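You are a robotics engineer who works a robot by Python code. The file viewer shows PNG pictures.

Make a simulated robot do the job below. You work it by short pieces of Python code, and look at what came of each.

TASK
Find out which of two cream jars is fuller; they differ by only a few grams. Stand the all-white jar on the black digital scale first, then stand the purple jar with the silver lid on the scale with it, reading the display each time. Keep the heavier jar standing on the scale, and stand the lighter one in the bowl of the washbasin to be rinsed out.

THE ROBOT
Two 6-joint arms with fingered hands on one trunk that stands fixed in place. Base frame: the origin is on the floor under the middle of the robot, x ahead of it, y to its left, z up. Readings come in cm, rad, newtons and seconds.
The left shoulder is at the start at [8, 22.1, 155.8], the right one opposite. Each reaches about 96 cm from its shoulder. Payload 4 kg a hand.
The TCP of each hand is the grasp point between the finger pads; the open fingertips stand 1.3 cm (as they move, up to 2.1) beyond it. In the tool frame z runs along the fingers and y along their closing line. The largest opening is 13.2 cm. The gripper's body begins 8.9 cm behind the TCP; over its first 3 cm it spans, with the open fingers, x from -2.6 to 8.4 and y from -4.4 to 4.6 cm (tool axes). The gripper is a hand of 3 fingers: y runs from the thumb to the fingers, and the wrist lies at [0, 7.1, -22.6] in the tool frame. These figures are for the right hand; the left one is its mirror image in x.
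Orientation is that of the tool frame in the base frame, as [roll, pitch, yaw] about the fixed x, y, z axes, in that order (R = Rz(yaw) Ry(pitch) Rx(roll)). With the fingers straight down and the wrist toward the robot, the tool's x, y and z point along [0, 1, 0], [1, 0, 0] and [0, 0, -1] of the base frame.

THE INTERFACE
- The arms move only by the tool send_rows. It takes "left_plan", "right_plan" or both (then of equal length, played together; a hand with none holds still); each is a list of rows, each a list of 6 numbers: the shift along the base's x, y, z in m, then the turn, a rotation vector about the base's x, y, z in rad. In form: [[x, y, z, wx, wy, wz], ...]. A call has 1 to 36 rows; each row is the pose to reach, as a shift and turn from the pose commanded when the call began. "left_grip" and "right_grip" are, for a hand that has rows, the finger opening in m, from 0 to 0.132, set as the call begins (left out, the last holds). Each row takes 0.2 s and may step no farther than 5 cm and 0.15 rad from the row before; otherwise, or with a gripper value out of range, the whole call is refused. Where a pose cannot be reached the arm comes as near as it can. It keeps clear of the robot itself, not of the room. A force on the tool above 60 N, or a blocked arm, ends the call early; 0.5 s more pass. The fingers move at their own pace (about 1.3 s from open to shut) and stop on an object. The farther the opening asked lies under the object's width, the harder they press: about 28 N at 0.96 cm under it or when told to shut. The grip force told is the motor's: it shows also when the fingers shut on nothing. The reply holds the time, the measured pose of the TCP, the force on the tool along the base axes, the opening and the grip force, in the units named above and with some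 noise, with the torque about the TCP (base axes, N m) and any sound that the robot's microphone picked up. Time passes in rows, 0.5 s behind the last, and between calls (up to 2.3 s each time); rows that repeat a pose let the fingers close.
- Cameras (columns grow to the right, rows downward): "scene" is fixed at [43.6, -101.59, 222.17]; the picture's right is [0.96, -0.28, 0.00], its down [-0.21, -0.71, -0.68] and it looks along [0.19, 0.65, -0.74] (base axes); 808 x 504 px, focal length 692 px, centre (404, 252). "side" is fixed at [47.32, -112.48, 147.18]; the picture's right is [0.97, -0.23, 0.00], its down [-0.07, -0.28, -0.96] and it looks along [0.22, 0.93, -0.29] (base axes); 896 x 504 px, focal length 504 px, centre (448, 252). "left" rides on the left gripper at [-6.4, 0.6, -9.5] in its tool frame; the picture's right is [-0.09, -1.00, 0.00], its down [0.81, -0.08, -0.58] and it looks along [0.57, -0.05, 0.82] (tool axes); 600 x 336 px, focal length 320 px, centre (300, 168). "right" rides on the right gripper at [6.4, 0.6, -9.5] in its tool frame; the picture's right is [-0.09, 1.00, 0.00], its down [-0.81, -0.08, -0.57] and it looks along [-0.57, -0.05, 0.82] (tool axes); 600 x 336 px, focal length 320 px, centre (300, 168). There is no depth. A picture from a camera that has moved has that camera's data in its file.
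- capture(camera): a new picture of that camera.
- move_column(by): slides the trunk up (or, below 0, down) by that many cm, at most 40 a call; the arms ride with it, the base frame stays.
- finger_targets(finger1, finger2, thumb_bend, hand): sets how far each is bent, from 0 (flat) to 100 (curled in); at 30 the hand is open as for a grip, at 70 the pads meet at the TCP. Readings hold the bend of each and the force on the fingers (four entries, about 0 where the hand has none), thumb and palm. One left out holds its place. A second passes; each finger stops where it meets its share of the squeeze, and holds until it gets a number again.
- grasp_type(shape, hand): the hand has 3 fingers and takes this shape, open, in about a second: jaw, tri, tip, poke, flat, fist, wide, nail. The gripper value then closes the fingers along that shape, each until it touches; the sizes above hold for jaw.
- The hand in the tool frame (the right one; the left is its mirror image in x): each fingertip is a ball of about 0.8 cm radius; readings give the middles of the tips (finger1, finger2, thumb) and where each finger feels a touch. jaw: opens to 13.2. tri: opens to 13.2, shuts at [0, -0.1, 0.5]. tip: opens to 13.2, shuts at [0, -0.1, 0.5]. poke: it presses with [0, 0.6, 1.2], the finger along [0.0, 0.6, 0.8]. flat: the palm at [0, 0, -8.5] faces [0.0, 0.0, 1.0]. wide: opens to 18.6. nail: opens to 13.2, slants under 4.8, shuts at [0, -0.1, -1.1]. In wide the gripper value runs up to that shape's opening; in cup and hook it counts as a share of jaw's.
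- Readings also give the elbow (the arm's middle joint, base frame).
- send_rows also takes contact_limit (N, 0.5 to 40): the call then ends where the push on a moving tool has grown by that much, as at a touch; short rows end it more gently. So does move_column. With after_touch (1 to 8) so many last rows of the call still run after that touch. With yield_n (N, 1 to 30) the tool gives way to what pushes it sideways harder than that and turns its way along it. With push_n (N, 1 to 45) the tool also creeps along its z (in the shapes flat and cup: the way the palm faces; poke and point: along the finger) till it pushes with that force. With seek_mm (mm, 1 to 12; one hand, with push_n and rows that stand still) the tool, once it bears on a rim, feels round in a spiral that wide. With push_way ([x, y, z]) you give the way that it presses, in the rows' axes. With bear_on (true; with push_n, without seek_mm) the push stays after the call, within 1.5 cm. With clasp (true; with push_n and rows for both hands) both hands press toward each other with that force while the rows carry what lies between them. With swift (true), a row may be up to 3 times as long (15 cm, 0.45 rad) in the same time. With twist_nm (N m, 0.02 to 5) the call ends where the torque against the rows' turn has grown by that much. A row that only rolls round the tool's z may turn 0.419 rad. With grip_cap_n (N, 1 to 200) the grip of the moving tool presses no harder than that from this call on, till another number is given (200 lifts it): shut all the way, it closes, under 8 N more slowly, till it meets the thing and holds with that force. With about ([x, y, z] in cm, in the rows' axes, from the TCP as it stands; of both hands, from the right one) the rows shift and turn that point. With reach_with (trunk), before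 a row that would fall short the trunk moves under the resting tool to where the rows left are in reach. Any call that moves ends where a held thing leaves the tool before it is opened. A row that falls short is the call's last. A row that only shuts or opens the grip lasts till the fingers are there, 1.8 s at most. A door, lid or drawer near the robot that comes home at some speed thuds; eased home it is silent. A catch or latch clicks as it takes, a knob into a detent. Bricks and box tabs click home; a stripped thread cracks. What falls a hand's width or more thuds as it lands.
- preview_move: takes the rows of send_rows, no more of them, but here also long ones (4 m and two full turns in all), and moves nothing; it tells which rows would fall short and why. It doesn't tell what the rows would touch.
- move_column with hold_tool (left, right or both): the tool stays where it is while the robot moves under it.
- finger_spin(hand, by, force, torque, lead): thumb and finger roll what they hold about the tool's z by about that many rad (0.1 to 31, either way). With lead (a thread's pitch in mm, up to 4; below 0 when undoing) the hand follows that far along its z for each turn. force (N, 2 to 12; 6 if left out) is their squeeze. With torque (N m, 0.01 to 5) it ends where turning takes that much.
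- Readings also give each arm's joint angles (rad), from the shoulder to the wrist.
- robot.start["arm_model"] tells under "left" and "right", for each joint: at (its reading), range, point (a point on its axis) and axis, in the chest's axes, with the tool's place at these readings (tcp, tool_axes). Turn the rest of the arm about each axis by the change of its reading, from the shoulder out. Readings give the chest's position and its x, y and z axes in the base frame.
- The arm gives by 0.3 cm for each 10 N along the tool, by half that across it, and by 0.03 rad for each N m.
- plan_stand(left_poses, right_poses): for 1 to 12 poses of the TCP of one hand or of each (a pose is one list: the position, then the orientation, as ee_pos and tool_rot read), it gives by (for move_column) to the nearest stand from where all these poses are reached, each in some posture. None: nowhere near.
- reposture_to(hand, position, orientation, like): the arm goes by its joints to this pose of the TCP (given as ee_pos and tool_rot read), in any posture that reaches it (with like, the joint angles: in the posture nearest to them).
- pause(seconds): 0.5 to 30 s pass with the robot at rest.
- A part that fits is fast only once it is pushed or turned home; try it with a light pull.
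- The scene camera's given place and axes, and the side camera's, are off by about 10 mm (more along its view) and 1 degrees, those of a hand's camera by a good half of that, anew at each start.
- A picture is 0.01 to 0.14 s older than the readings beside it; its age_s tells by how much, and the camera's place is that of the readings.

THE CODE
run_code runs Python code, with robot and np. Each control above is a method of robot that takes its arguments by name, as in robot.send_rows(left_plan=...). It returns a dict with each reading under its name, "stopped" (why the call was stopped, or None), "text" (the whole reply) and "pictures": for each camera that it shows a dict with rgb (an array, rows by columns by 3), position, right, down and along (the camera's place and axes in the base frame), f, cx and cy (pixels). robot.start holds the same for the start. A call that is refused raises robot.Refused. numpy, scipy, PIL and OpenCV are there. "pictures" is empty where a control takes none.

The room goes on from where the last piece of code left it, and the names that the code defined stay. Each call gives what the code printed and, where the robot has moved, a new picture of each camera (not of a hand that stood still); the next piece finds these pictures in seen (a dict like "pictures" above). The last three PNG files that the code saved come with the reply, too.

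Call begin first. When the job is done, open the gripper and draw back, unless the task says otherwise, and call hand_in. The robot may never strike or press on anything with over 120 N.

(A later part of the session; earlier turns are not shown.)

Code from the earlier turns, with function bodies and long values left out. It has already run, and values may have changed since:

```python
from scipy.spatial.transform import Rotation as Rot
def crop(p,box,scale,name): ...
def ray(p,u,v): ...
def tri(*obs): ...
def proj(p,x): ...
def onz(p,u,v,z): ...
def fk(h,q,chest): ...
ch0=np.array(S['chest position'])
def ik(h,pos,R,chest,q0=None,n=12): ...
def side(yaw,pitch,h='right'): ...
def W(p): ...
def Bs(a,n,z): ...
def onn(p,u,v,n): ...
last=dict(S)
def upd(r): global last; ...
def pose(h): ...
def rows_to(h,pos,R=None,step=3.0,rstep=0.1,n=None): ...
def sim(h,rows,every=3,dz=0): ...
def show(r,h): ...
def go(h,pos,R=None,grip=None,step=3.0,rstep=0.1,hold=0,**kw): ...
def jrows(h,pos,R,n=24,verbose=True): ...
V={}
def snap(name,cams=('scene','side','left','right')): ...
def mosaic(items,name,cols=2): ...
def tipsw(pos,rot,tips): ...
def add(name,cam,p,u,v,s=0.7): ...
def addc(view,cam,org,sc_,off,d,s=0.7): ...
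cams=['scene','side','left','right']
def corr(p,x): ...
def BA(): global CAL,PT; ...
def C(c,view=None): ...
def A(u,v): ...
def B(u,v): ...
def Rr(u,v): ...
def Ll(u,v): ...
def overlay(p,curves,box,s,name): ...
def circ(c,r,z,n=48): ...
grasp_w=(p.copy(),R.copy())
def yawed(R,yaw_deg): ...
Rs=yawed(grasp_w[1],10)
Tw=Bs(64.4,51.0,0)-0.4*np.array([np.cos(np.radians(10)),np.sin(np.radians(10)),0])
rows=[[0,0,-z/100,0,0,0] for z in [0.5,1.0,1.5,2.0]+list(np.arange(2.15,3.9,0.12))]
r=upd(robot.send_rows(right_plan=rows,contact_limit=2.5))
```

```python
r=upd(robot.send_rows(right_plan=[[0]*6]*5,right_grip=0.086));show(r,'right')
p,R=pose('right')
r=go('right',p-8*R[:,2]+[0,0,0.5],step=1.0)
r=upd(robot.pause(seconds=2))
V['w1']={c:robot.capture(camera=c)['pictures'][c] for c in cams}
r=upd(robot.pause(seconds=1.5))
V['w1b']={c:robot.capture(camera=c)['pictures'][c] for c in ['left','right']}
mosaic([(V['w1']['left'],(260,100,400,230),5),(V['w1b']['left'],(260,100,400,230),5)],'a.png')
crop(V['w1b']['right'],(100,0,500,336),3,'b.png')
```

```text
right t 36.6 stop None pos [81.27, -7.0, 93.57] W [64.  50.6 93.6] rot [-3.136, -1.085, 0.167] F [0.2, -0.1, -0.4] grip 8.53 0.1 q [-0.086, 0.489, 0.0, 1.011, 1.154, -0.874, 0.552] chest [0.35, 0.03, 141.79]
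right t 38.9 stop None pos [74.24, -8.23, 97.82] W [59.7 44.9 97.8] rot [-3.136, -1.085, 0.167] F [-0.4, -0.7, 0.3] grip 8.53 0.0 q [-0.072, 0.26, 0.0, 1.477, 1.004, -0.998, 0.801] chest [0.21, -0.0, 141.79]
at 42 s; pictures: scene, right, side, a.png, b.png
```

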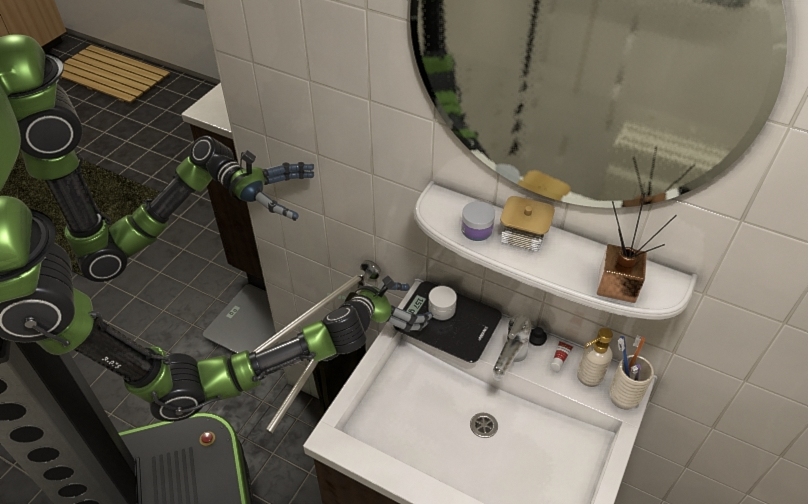

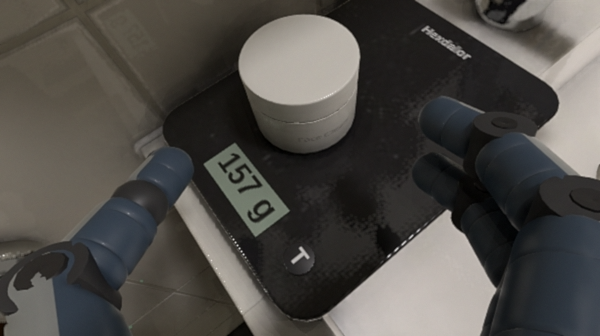

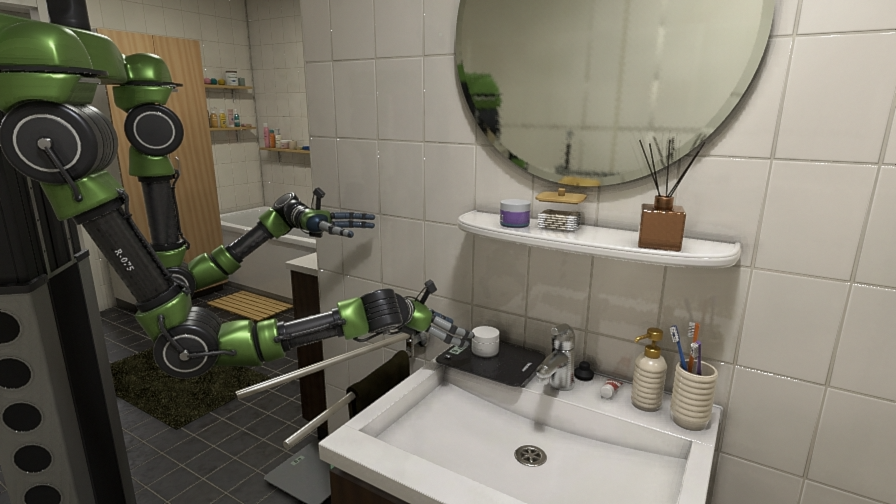

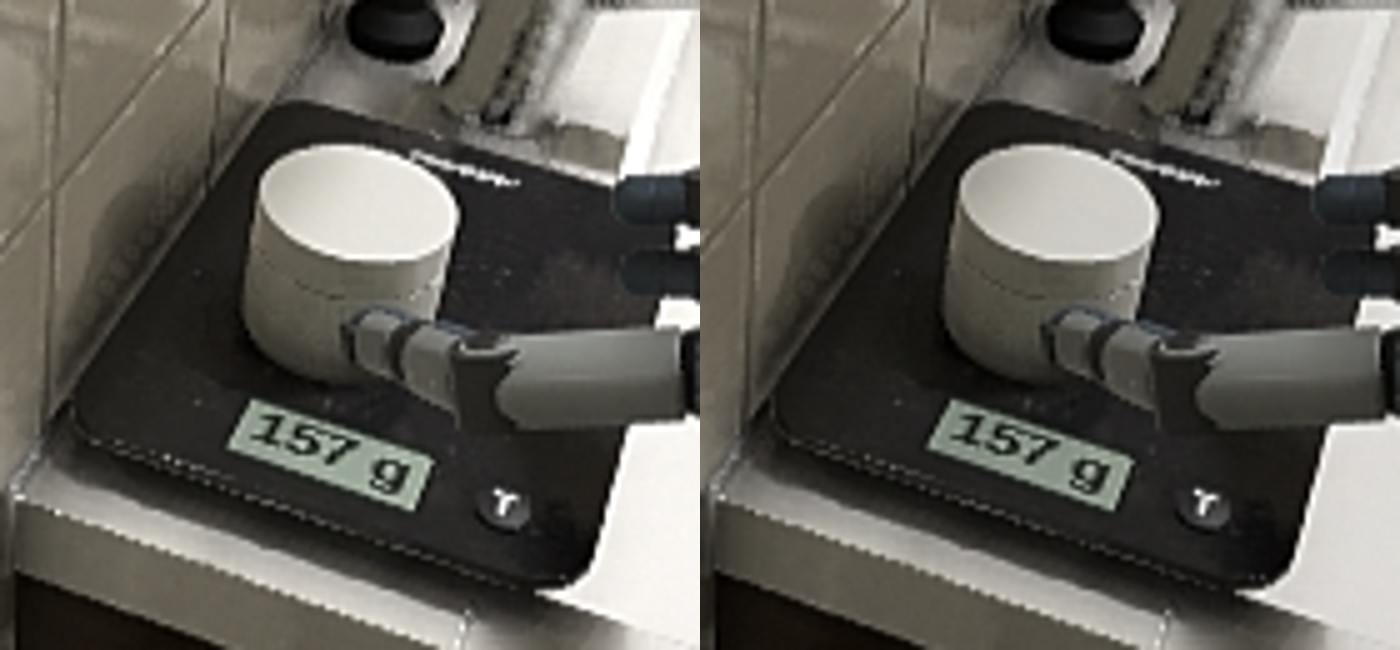

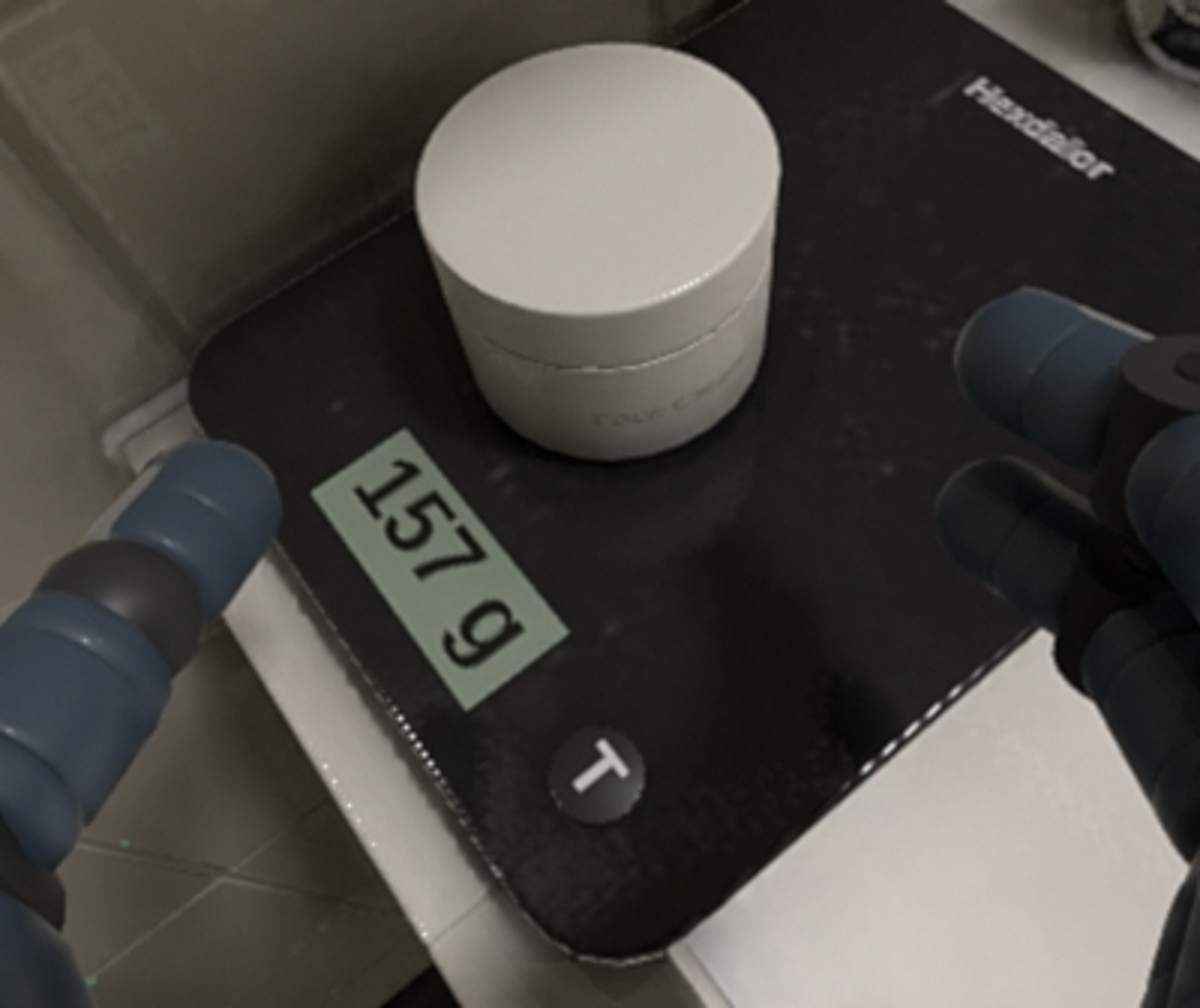

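```python
print('white on scale',W(onz(C('right','w1b'),100+597/3,172/3,95.6)))
r=go('right',Bs(58,33,103),Rs,step=2.5)
Rp=side(-22,28)
r=go('right',Bs(58,33,130),side(0,28),step=3,grip=0.078)
Jp=np.array([85.28,-12.92,125.75])
Gp=Jp-0.45*Rp[:,2]
pre=Gp-7*Rp[:,2]
rows=rows_to('right',pre,Rp);sim('right',rows)
print(robot.preview_move(right_plan=rows)['text'])
r=go('right',pre+[0,0,0.5],Rp,step=2,rstep=0.06,hold=2)
V['v5']={c:robot.capture(camera=c)['pictures'][c] for c in cams}
cur=[(circ(Jp,3.2,128.03),(255,0,0)),(circ(Jp,3.2,123.2),(0,160,0))]
p,R=pose('right')
cur.append(([p+R@np.array(t) for t in last['right_fingertips']],(255,255,0)))
cur.append(([Gp+Rp@(np.array(t)+[0,0,-k]) for t in last['right_fingertips'] for k in range(0,7)],(0,255,255)))
overlay(C('right','v5'),cur,(140,0,520,240),3.5,'a.png')
```

```text
white on scale [64.  51.1 95.6]
right t 44.1 stop None pos [64.74, -15.6, 102.97] W [ 57.8  33.  103. ] rot [-3.136, -1.085, 0.169] F [-0.1, -0.3, -0.2] grip 8.53 0.0 q [0.105, 0.038, 0.0, 1.911, 1.011, -1.257, 0.899] chest [0.27, 0.02, 141.77]
right t 46.7 stop None pos [65.1, -15.68, 129.96] W [ 58.1  33.2 130. ] rot [-3.14, -1.079, -0.003] F [0.5, -0.1, -0.1] grip 7.71 0.1 q [0.017, 0.478, 0.0, 2.285, 0.716, -1.658, 1.637] chest [0.37, -0.02, 141.86]
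0 [-0.04  0.51  0.    2.2   0.61 -1.59  1.64] tcp [ 59.2  35.4 129.8] elb [ 36.    4.7 111. ] wr [ 48.4  17.3 140.5]
3 [-0.17  0.61  0.    1.96  0.31 -1.4   1.72] tcp [ 62.6  42.1 129.5] elb [ 35.5   9.1 113.4] wr [ 48.5  26.4 140.1]
5 [-0.24  0.7   0.    1.75  0.13 -1.26  1.81] tcp [ 64.8  46.6 129.2] elb [ 35.5  12.1 115.8] wr [ 48.8  32.8 139.8]
every row is in reach
right fingertips at the last pose, as now bent (base frame): [[78.1, -15.3, 130.1], [77.1, -14.9, 127.9], [81.1, -6.2, 129.0]]
right t 48.9 stop None pos [79.07, -10.36, 129.68] W [ 64.7  46.6 129.7] rot [3.132, -1.088, -0.379] F [-0.1, 0.3, -0.6] grip 7.71 0.1 q [-0.251, 0.705, 0.0, 1.773, 0.117, -1.278, 1.813] chest [0.38, 0.0, 141.86]
at 49 s; pictures: scene, right, side, a.png
```

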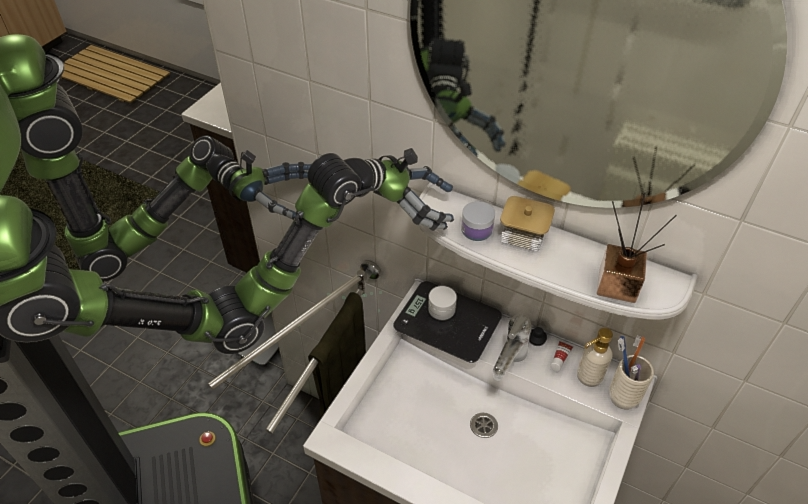

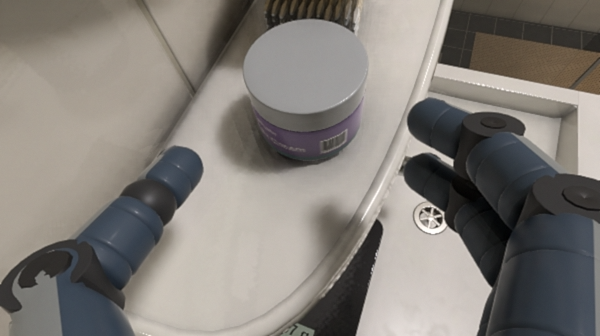

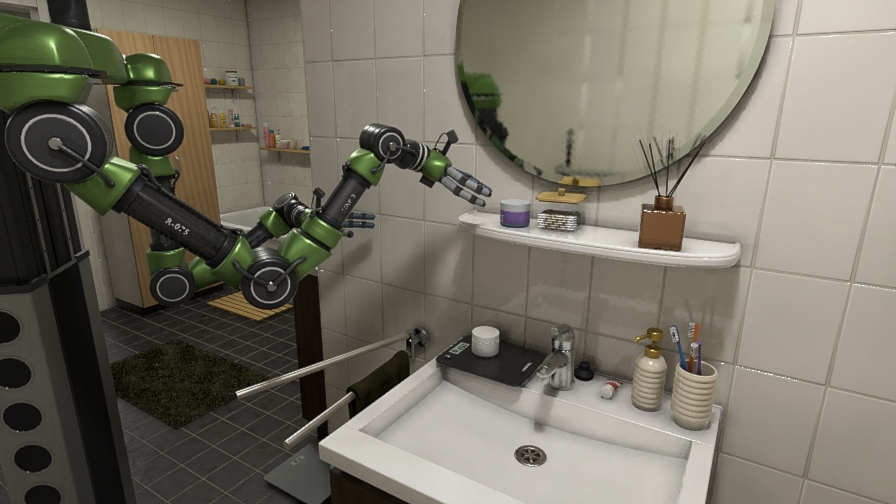

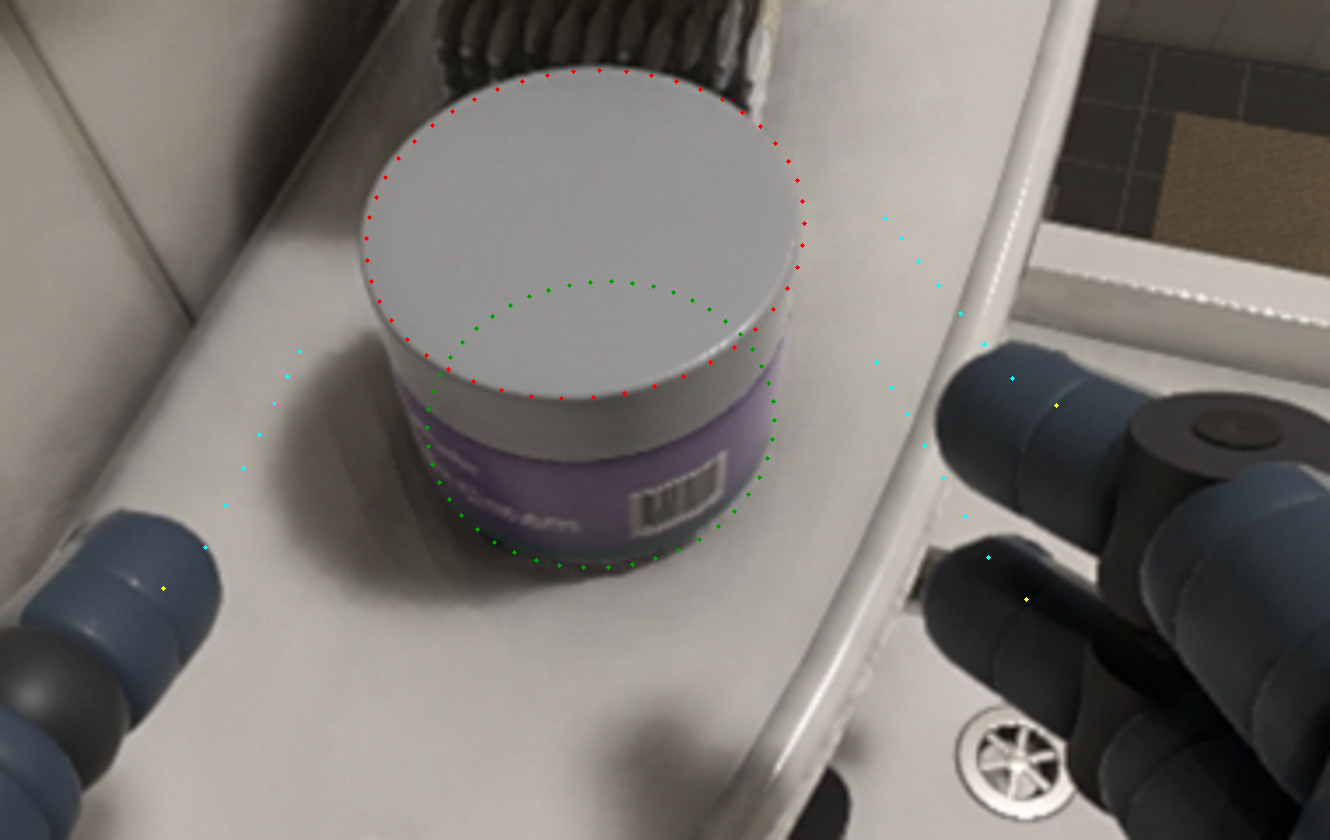

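```python
Gp=Gp+[0.08,0.02,0.05]
r=go('right',Gp,Rp,step=0.6,contact_limit=4,hold=1)
print(r['right_finger forces'])
crop(robot.capture(camera='right')['pictures']['right'],(0,0,600,336),2,'a.png')
if r['stopped'] is None:
    r=upd(robot.send_rows(right_plan=[[0,0,0,0,0,0]]*7,right_grip=0.045,grip_cap_n=15))
    show(r,'right');print(r['right_finger forces'],r.get('right_touch'),r.get('right_mean force'))
crop(robot.capture(camera='side')['pictures']['side'],(420,140,620,250),6,'c.png')
```

```text
right t 52.4 stop None pos [85.05, -13.09, 125.92] W [ 70.9  48.7 125.9] rot [-3.134, -1.085, -0.392] F [-1.7, 0.6, 0.2] grip 7.71 0.0 q [-0.178, 0.747, 0.0, 1.546, 0.208, -1.101, 1.735] chest [0.4, 0.04, 141.8]
[0.0, 0.0, 0.1, 0.0, 0.1, 0.0]
right t 54.5 stop None pos [85.05, -13.09, 125.92] W [ 70.9  48.7 125.9] rot [-3.138, -1.085, -0.388] F [0.2, -0.1, -0.6] grip 5.75 15.2 q [-0.178, 0.747, 0.0, 1.546, 0.208, -1.101, 1.733] chest [0.4, 0.05, 141.8]
[7.2, 6.9, 0.1, 0.0, 14.2, 0.0] [[1.1, 3.02, 0.34], [-1.1, 3.23, 0.66], [-0.02, -3.09, 0.24]] [0.41, 0.05, -0.09]
at 55 s; pictures: scene, right, side, a.png, c.png
```

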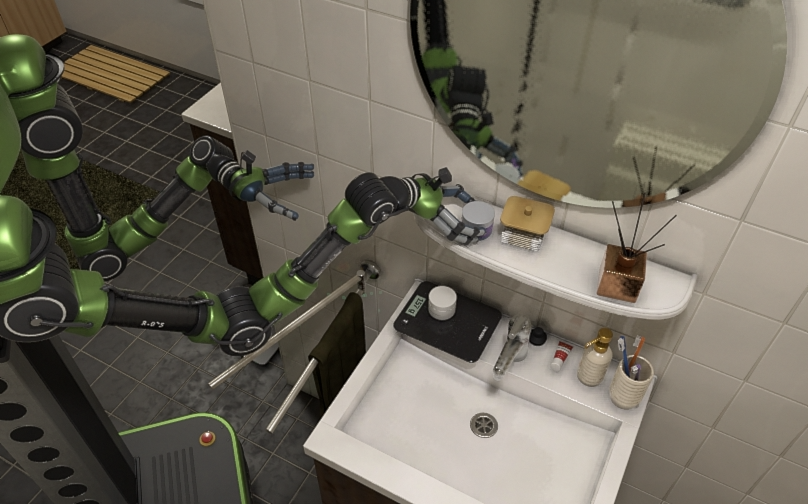

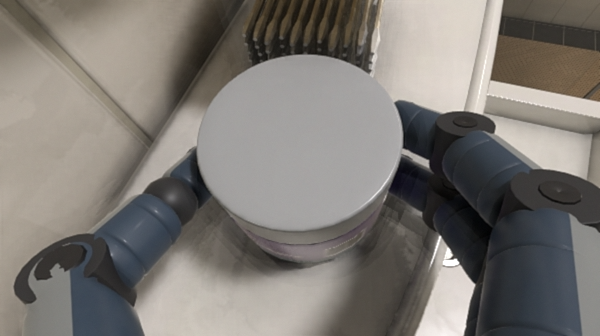

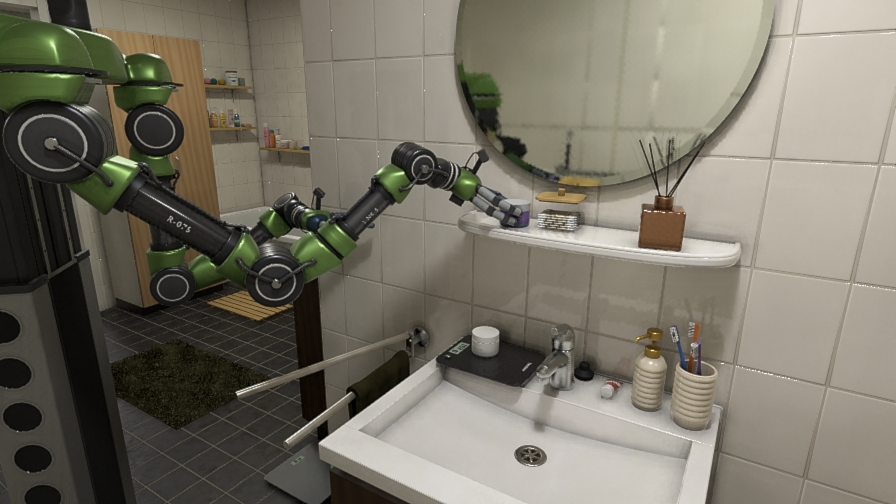

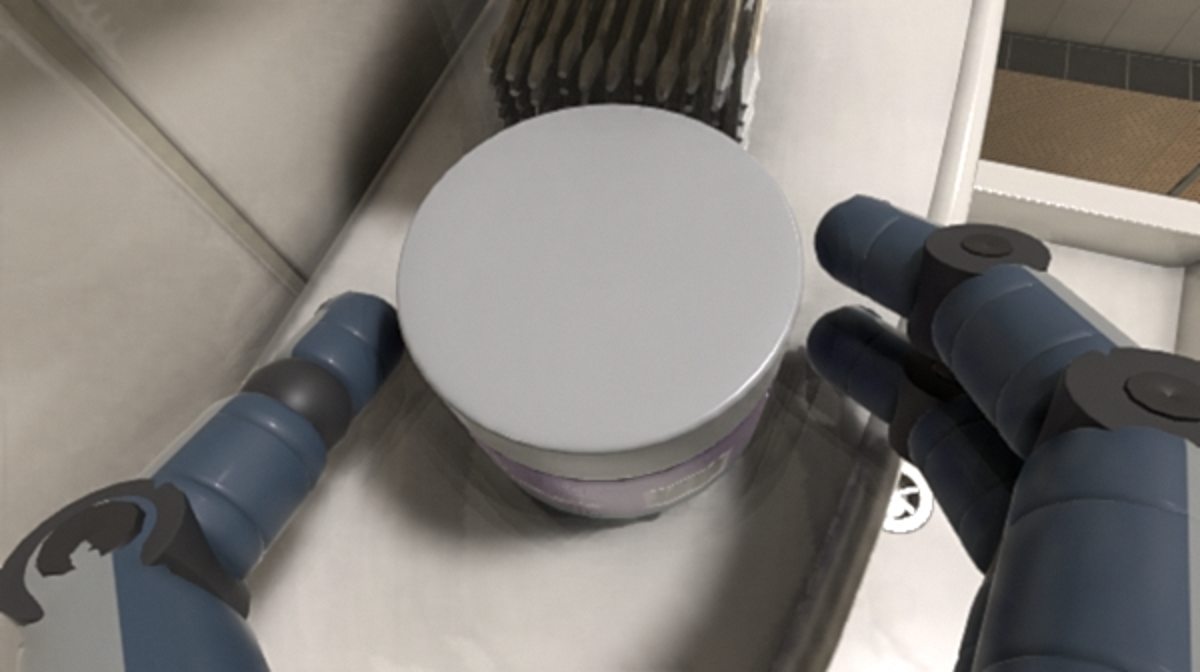

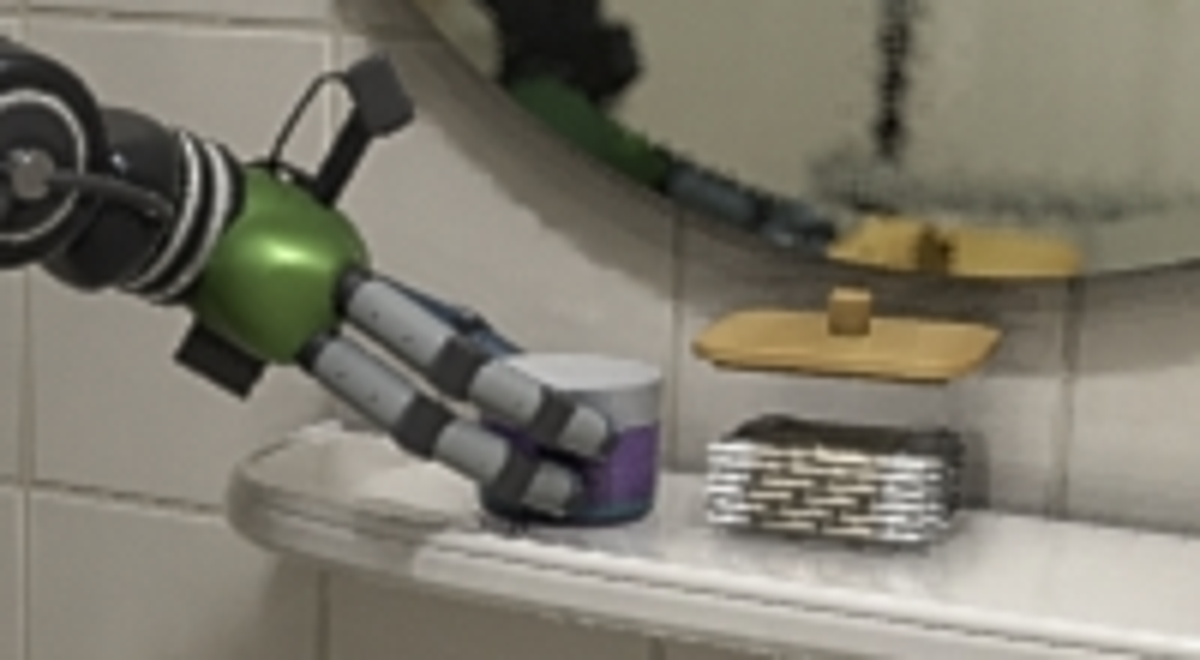

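```python
p,R=pose('right');grasp_p=(p.copy(),R.copy())
r=go('right',p+[-0.3,0.1,0.8],step=0.4)
r=go('right',p+[-2.5,0.6,3.5],step=0.8,hold=3)
print(r.get('right_mean force'),r['right_finger forces'])
Rsp=yawed(grasp_p[1],10)
if r['stopped'] is None and r['right_grasp_force']>10:
    r=go('right',Bs(60,32,129.5),yawed(grasp_p[1],0),step=1.8,rstep=0.05)
    r=go('right',Bs(62,32,102),Rsp,step=2.2,hold=2)
```

```text
right t 55.5 stop None pos [84.69, -12.92, 126.61] W [ 70.5  48.6 126.6] rot [-3.131, -1.086, -0.394] F [0.3, 1.1, -1.3] grip 5.75 15.5 q [-0.18, 0.75, 0.0, 1.566, 0.204, -1.121, 1.74] chest [0.41, 0.04, 141.8]
right t 57.9 stop None pos [82.45, -12.34, 129.79] W [ 68.5  47.5 129.8] rot [-3.139, -1.076, -0.386] F [-0.3, 0.4, -1.7] grip 5.75 15.2 q [-0.195, 0.764, 0.0, 1.66, 0.18, -1.232, 1.778] chest [0.42, 0.04, 141.8]
[-0.11, 0.13, -1.51] [7.0, 7.0, 0.0, 0.1, 13.9, 0.1]
right t 60.6 stop None pos [65.39, -17.9, 129.6] W [ 59.9  31.8 129.6] rot [-3.129, -1.09, -0.01] F [1.6, -0.7, -2.2] grip 5.75 15.2 q [0.08, 0.471, 0.0, 2.269, 0.775, -1.649, 1.599] chest [0.36, 0.0, 141.8]
right t 63.7 stop None pos [67.32, -19.19, 101.62] W [ 62.2  32.1 101.6] rot [3.142, -1.079, 0.17] F [1.0, 0.1, -1.4] grip 5.76 14.4 q [0.185, 0.106, 0.0, 1.794, 1.056, -1.295, 0.817] chest [0.3, 0.01, 141.77]
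at 64 s; pictures: scene, right, side
```

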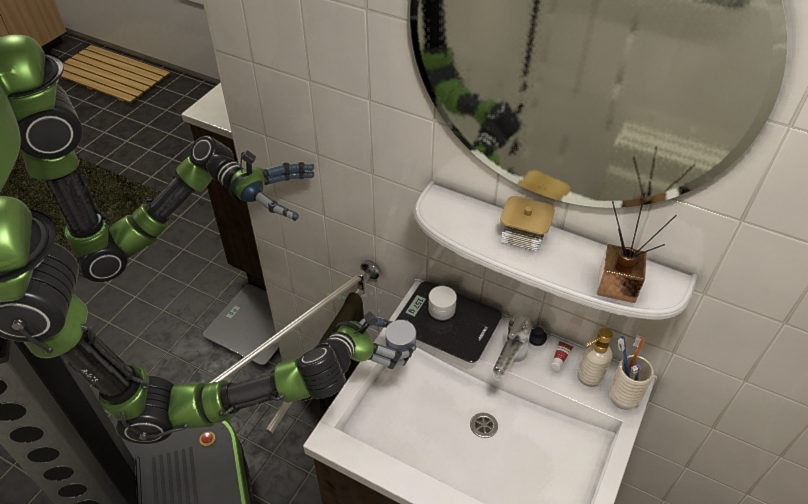

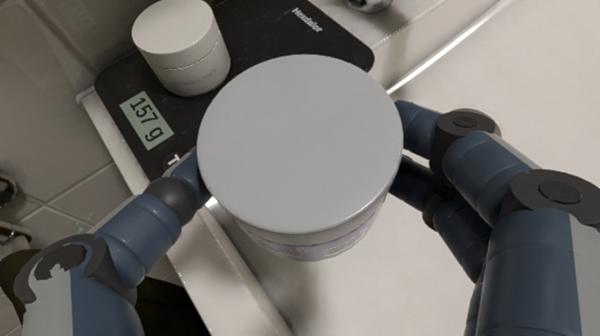

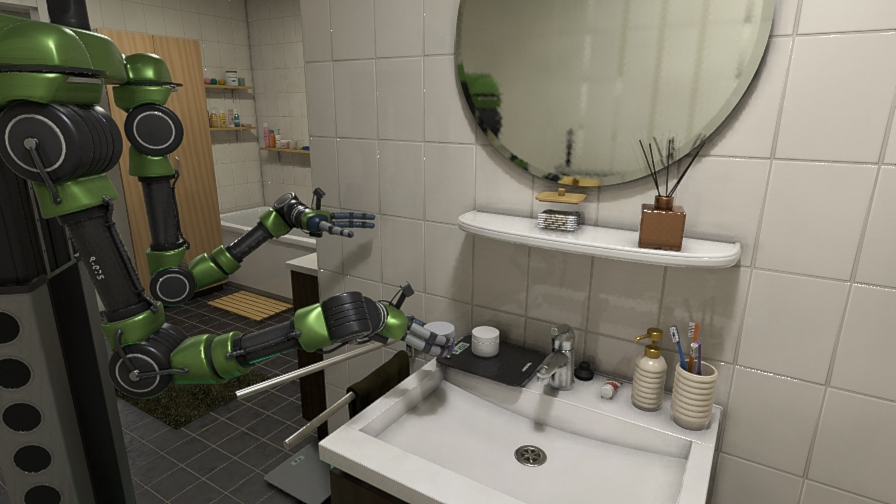

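```python
c=C('right')
print('scale edge',[W(onz(c,u,v,90.6)) for u,v in [(374,58),(340,28),(365,74),(96,82),(120,130)]])
Rsp=yawed(grasp_p[1],22)
r=go('right',Bs(68,35,104),Rsp,step=1.5,rstep=0.05)
r=upd(robot.move_column(by=-6));show(r,'right')
Tp=Bs(72.9,46.4,0)-0.3*np.array([np.cos(np.radians(22)),np.sin(np.radians(22)),0])
rows=rows_to('right',Tp+[0,0,93.2],Rsp);sim('right',rows,every=1)
print(robot.preview_move(right_plan=rows)['text'])
r=go('right',Tp+[0,0,96.3],Rsp,step=1.0,hold=2)
crop(robot.capture(camera='left')['pictures']['left'],(250,40,470,220),5,'a.png')
crop(robot.capture(camera='scene')['pictures']['scene'],(380,260,560,400),6,'b.png')
```

```text
scale edge [array([76.5, 41.1, 90.6]), array([76.9, 46. , 90.6]), array([74.6, 40.3, 90.6]), array([56. , 56.9, 90.6]), array([55.4, 50.1, 90.6])]
right t 65.7 stop None pos [73.58, -21.28, 104.24] W [ 68.1  34.9 104.2] rot [-3.124, -1.088, 0.369] F [-0.1, 0.2, -1.0] grip 5.76 14.9 q [0.262, 0.379, 0.0, 1.491, 1.18, -1.529, 0.665] chest [0.35, -0.03, 141.76]
right t 66.9 stop None pos [73.68, -21.22, 98.4] W [68.2 35.  98.4] rot [-3.138, -1.094, 0.384] F [-0.2, 1.4, -1.6] grip 5.76 15.4 q [0.262, 0.377, 0.0, 1.491, 1.18, -1.524, 0.654] chest [0.35, -0.09, 136.04]
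0 [ 0.23  0.44  0.    1.36  1.17 -1.47  0.61] tcp [69.1 37.2 97.4] elb [ 37.6  -1.  103.7] wr [ 67.2  16.1 107.7]
1 [ 0.2   0.49  0.    1.24  1.17 -1.42  0.56] tcp [70.  39.4 96.3] elb [ 38.8   0.3 104.9] wr [ 68.1  18.3 106.7]
2 [ 0.18  0.56  0.    1.11  1.18 -1.37  0.51] tcp [70.9 41.7 95.3] elb [ 40.1   1.8 106.2] wr [ 69.   20.5 105.7]
3 [ 0.16  0.63  0.    0.95  1.19 -1.32  0.44] tcp [71.8 43.9 94.2] elb [ 41.6   3.4 108. ] wr [ 69.9  22.8 104.7]
4 [ 0.13  0.73  0.    0.76  1.22 -1.26  0.35] tcp [72.7 46.1 93.2] elb [ 43.4   5.4 110.5] wr [ 70.8  25.  103.7]
every row is in reach
right fingertips at the last pose, as now bent (base frame): [[86.7, -19.2, 93.9], [85.6, -19.7, 91.8], [83.3, -12.6, 92.9]]
right t 70.1 stop None pos [84.28, -16.02, 95.99] W [72.3 46.1 96. ] rot [-3.137, -1.079, 0.381] F [-0.4, -0.3, -1.2] grip 5.76 15.1 q [0.134, 0.679, 0.0, 0.937, 1.178, -1.316, 0.48] chest [0.36, -0.07, 136.07]
at 70 s; pictures: scene, right, left, side, a.png, b.png
```

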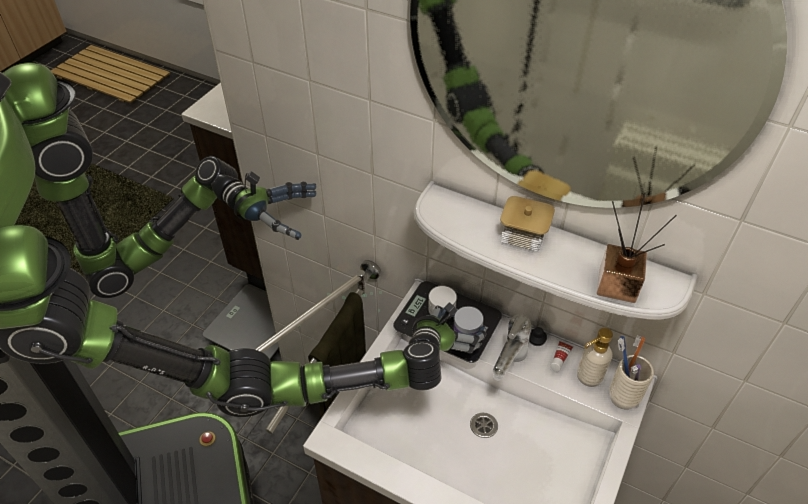

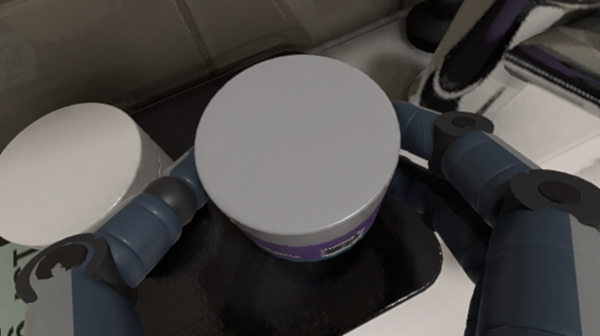

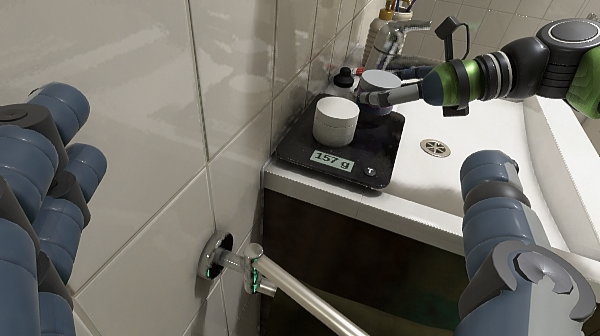

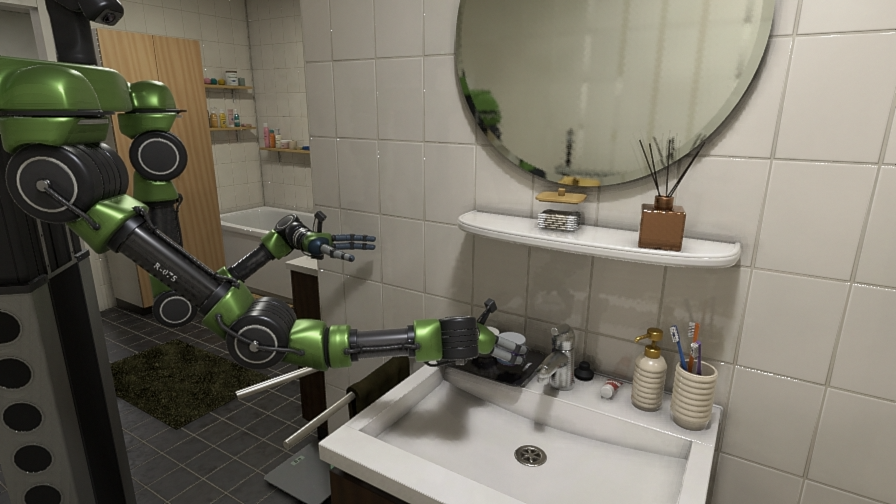

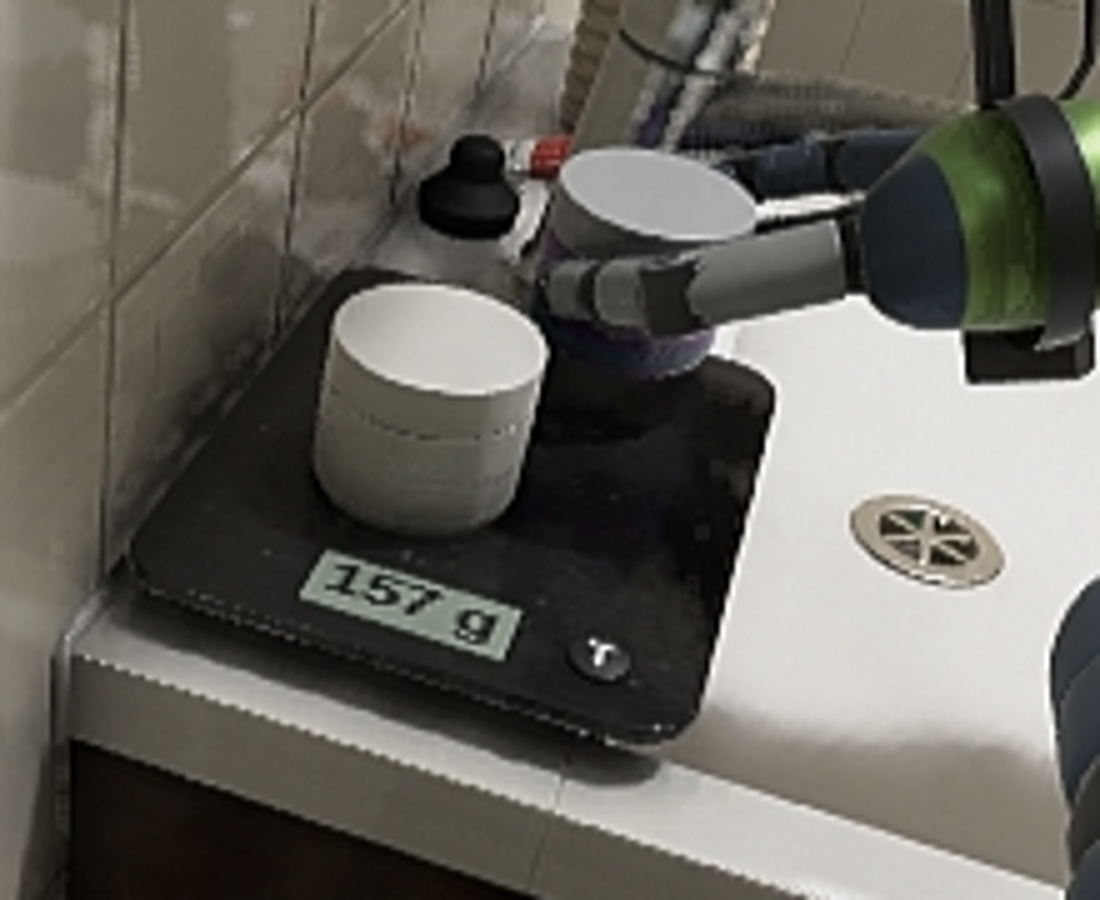

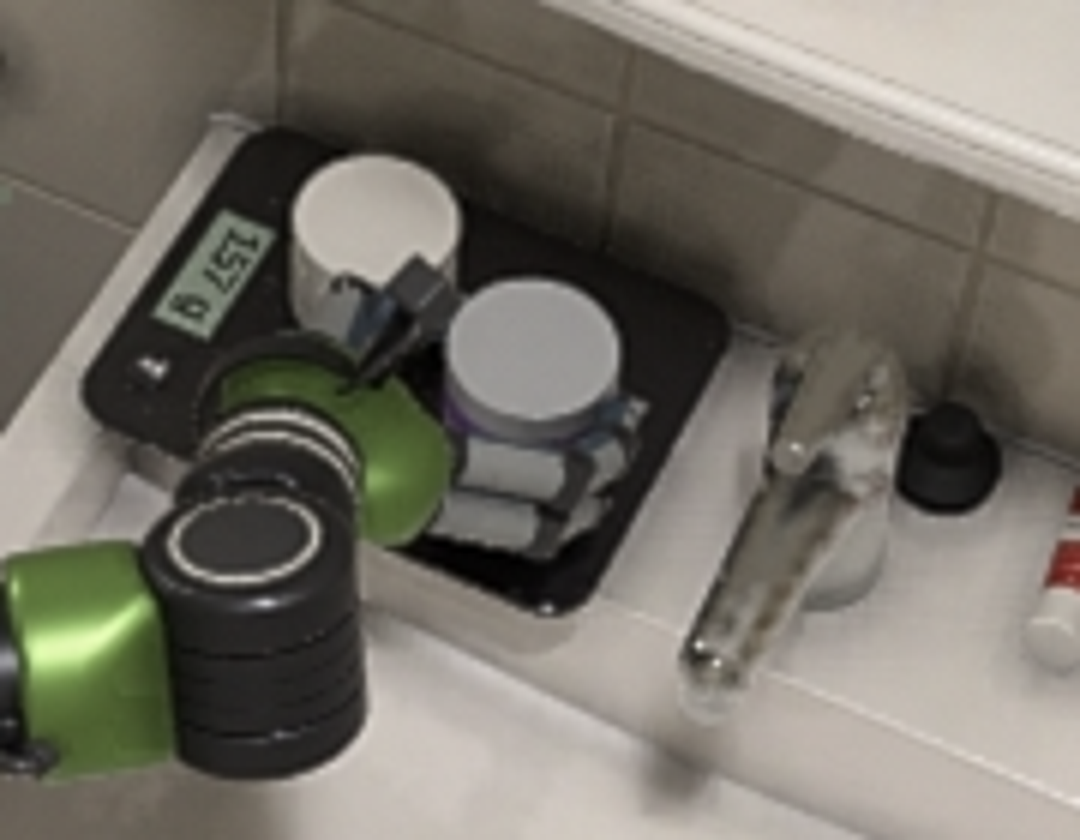

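```python
rows=[[0.001,-0.001,-z/100,0,0,0] for z in [0.5,1.0,1.5,1.9]+list(np.arange(2.05,3.7,0.12))]
r=upd(robot.send_rows(right_plan=rows,contact_limit=2.5));show(r,'right')
print(r['right_finger forces'],r['right_moment'])
crop(robot.capture(camera='left')['pictures']['left'],(250,40,470,220),5,'a.png')
```

```text
right t 73.2 stop stopped in row 13 (right hand): the force on the tool changed by as much as was asked; the commanded pose now lies on the row's line, as far along as the tool got pos [84.58, -16.37, 93.59] W [72.8 46.  93.6] rot [-3.135, -1.078, 0.38] F [0.9, 0.2, 0.8] grip 5.76 15.2 q [0.136, 0.705, 0.0, 0.815, 1.203, -1.285, 0.389] chest [0.33, -0.06, 136.07]
[7.1, 7.8, 0.1, 0.0, 14.7, 0.1] [0.06, 0.0, 0.02]
at 73 s; pictures: scene, right, side, a.png
```

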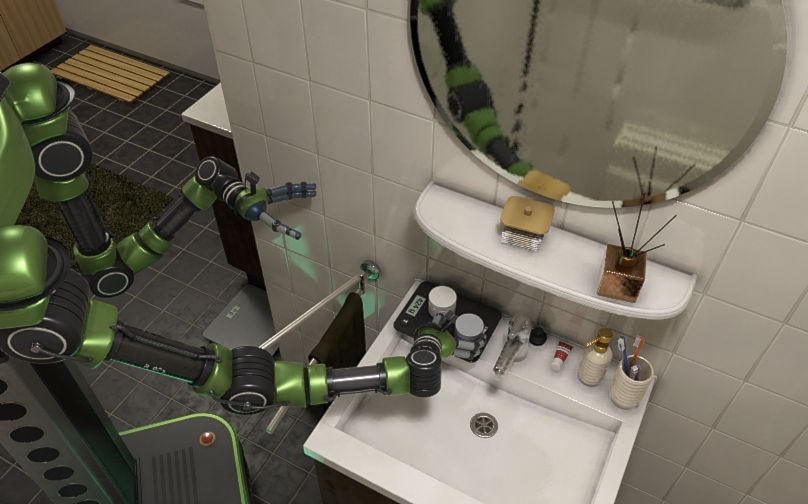

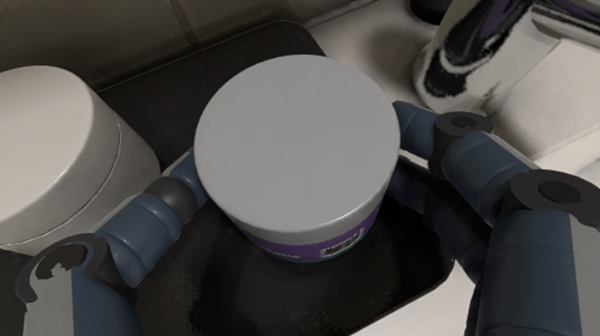

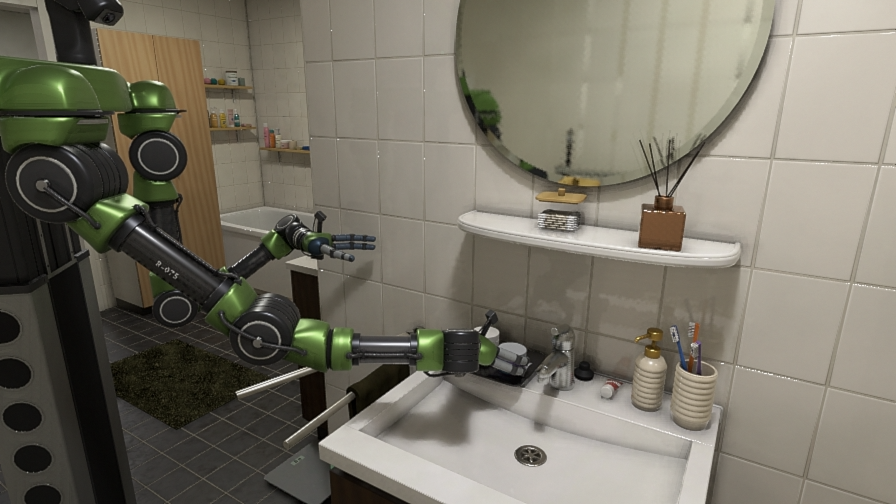

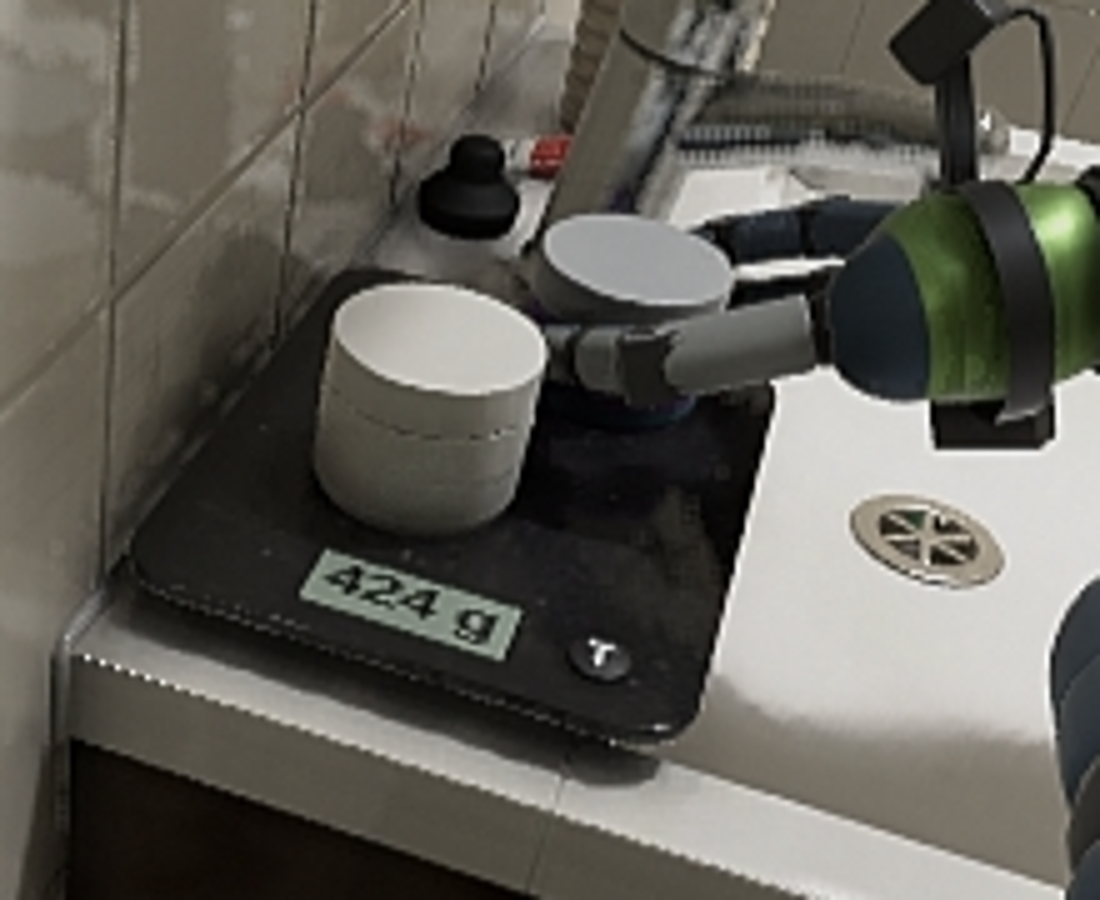

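```python
r=upd(robot.send_rows(right_plan=[[0]*6]*5,right_grip=0.079));show(r,'right')
p,R=pose('right')
r=go('right',p-10*R[:,2]+[0,0,1.0],step=0.9)
r=upd(robot.pause(seconds=2))
V['w2']={c:robot.capture(camera=c)['pictures'][c] for c in cams}
r=upd(robot.pause(seconds=1.5))
V['w2b']={c:robot.capture(camera=c)['pictures'][c] for c in cams}
mosaic([(V['w2']['left'],(270,70,410,200),5),(V['w2b']['left'],(270,70,410,200),5)],'a.png')
crop(V['w2b']['right'],(0,0,450,336),3,'b.png')
```

```text
right t 75.9 stop None pos [84.53, -16.24, 93.59] W [72.7 46.1 93.6] rot [-3.135, -1.08, 0.38] F [-0.1, 0.2, 0.4] grip 7.73 0.0 q [0.136, 0.702, 0.0, 0.824, 1.201, -1.285, 0.393] chest [0.34, -0.07, 136.07]
right t 78.7 stop None pos [76.27, -19.67, 99.32] W [69.  37.9 99.3] rot [-3.135, -1.078, 0.379] F [-0.2, 0.3, 0.2] grip 7.73 0.1 q [0.218, 0.452, 0.0, 1.41, 1.159, -1.491, 0.677] chest [0.33, 0.05, 135.96]
at 82 s; pictures: scene, right, side, a.png, b.png
```

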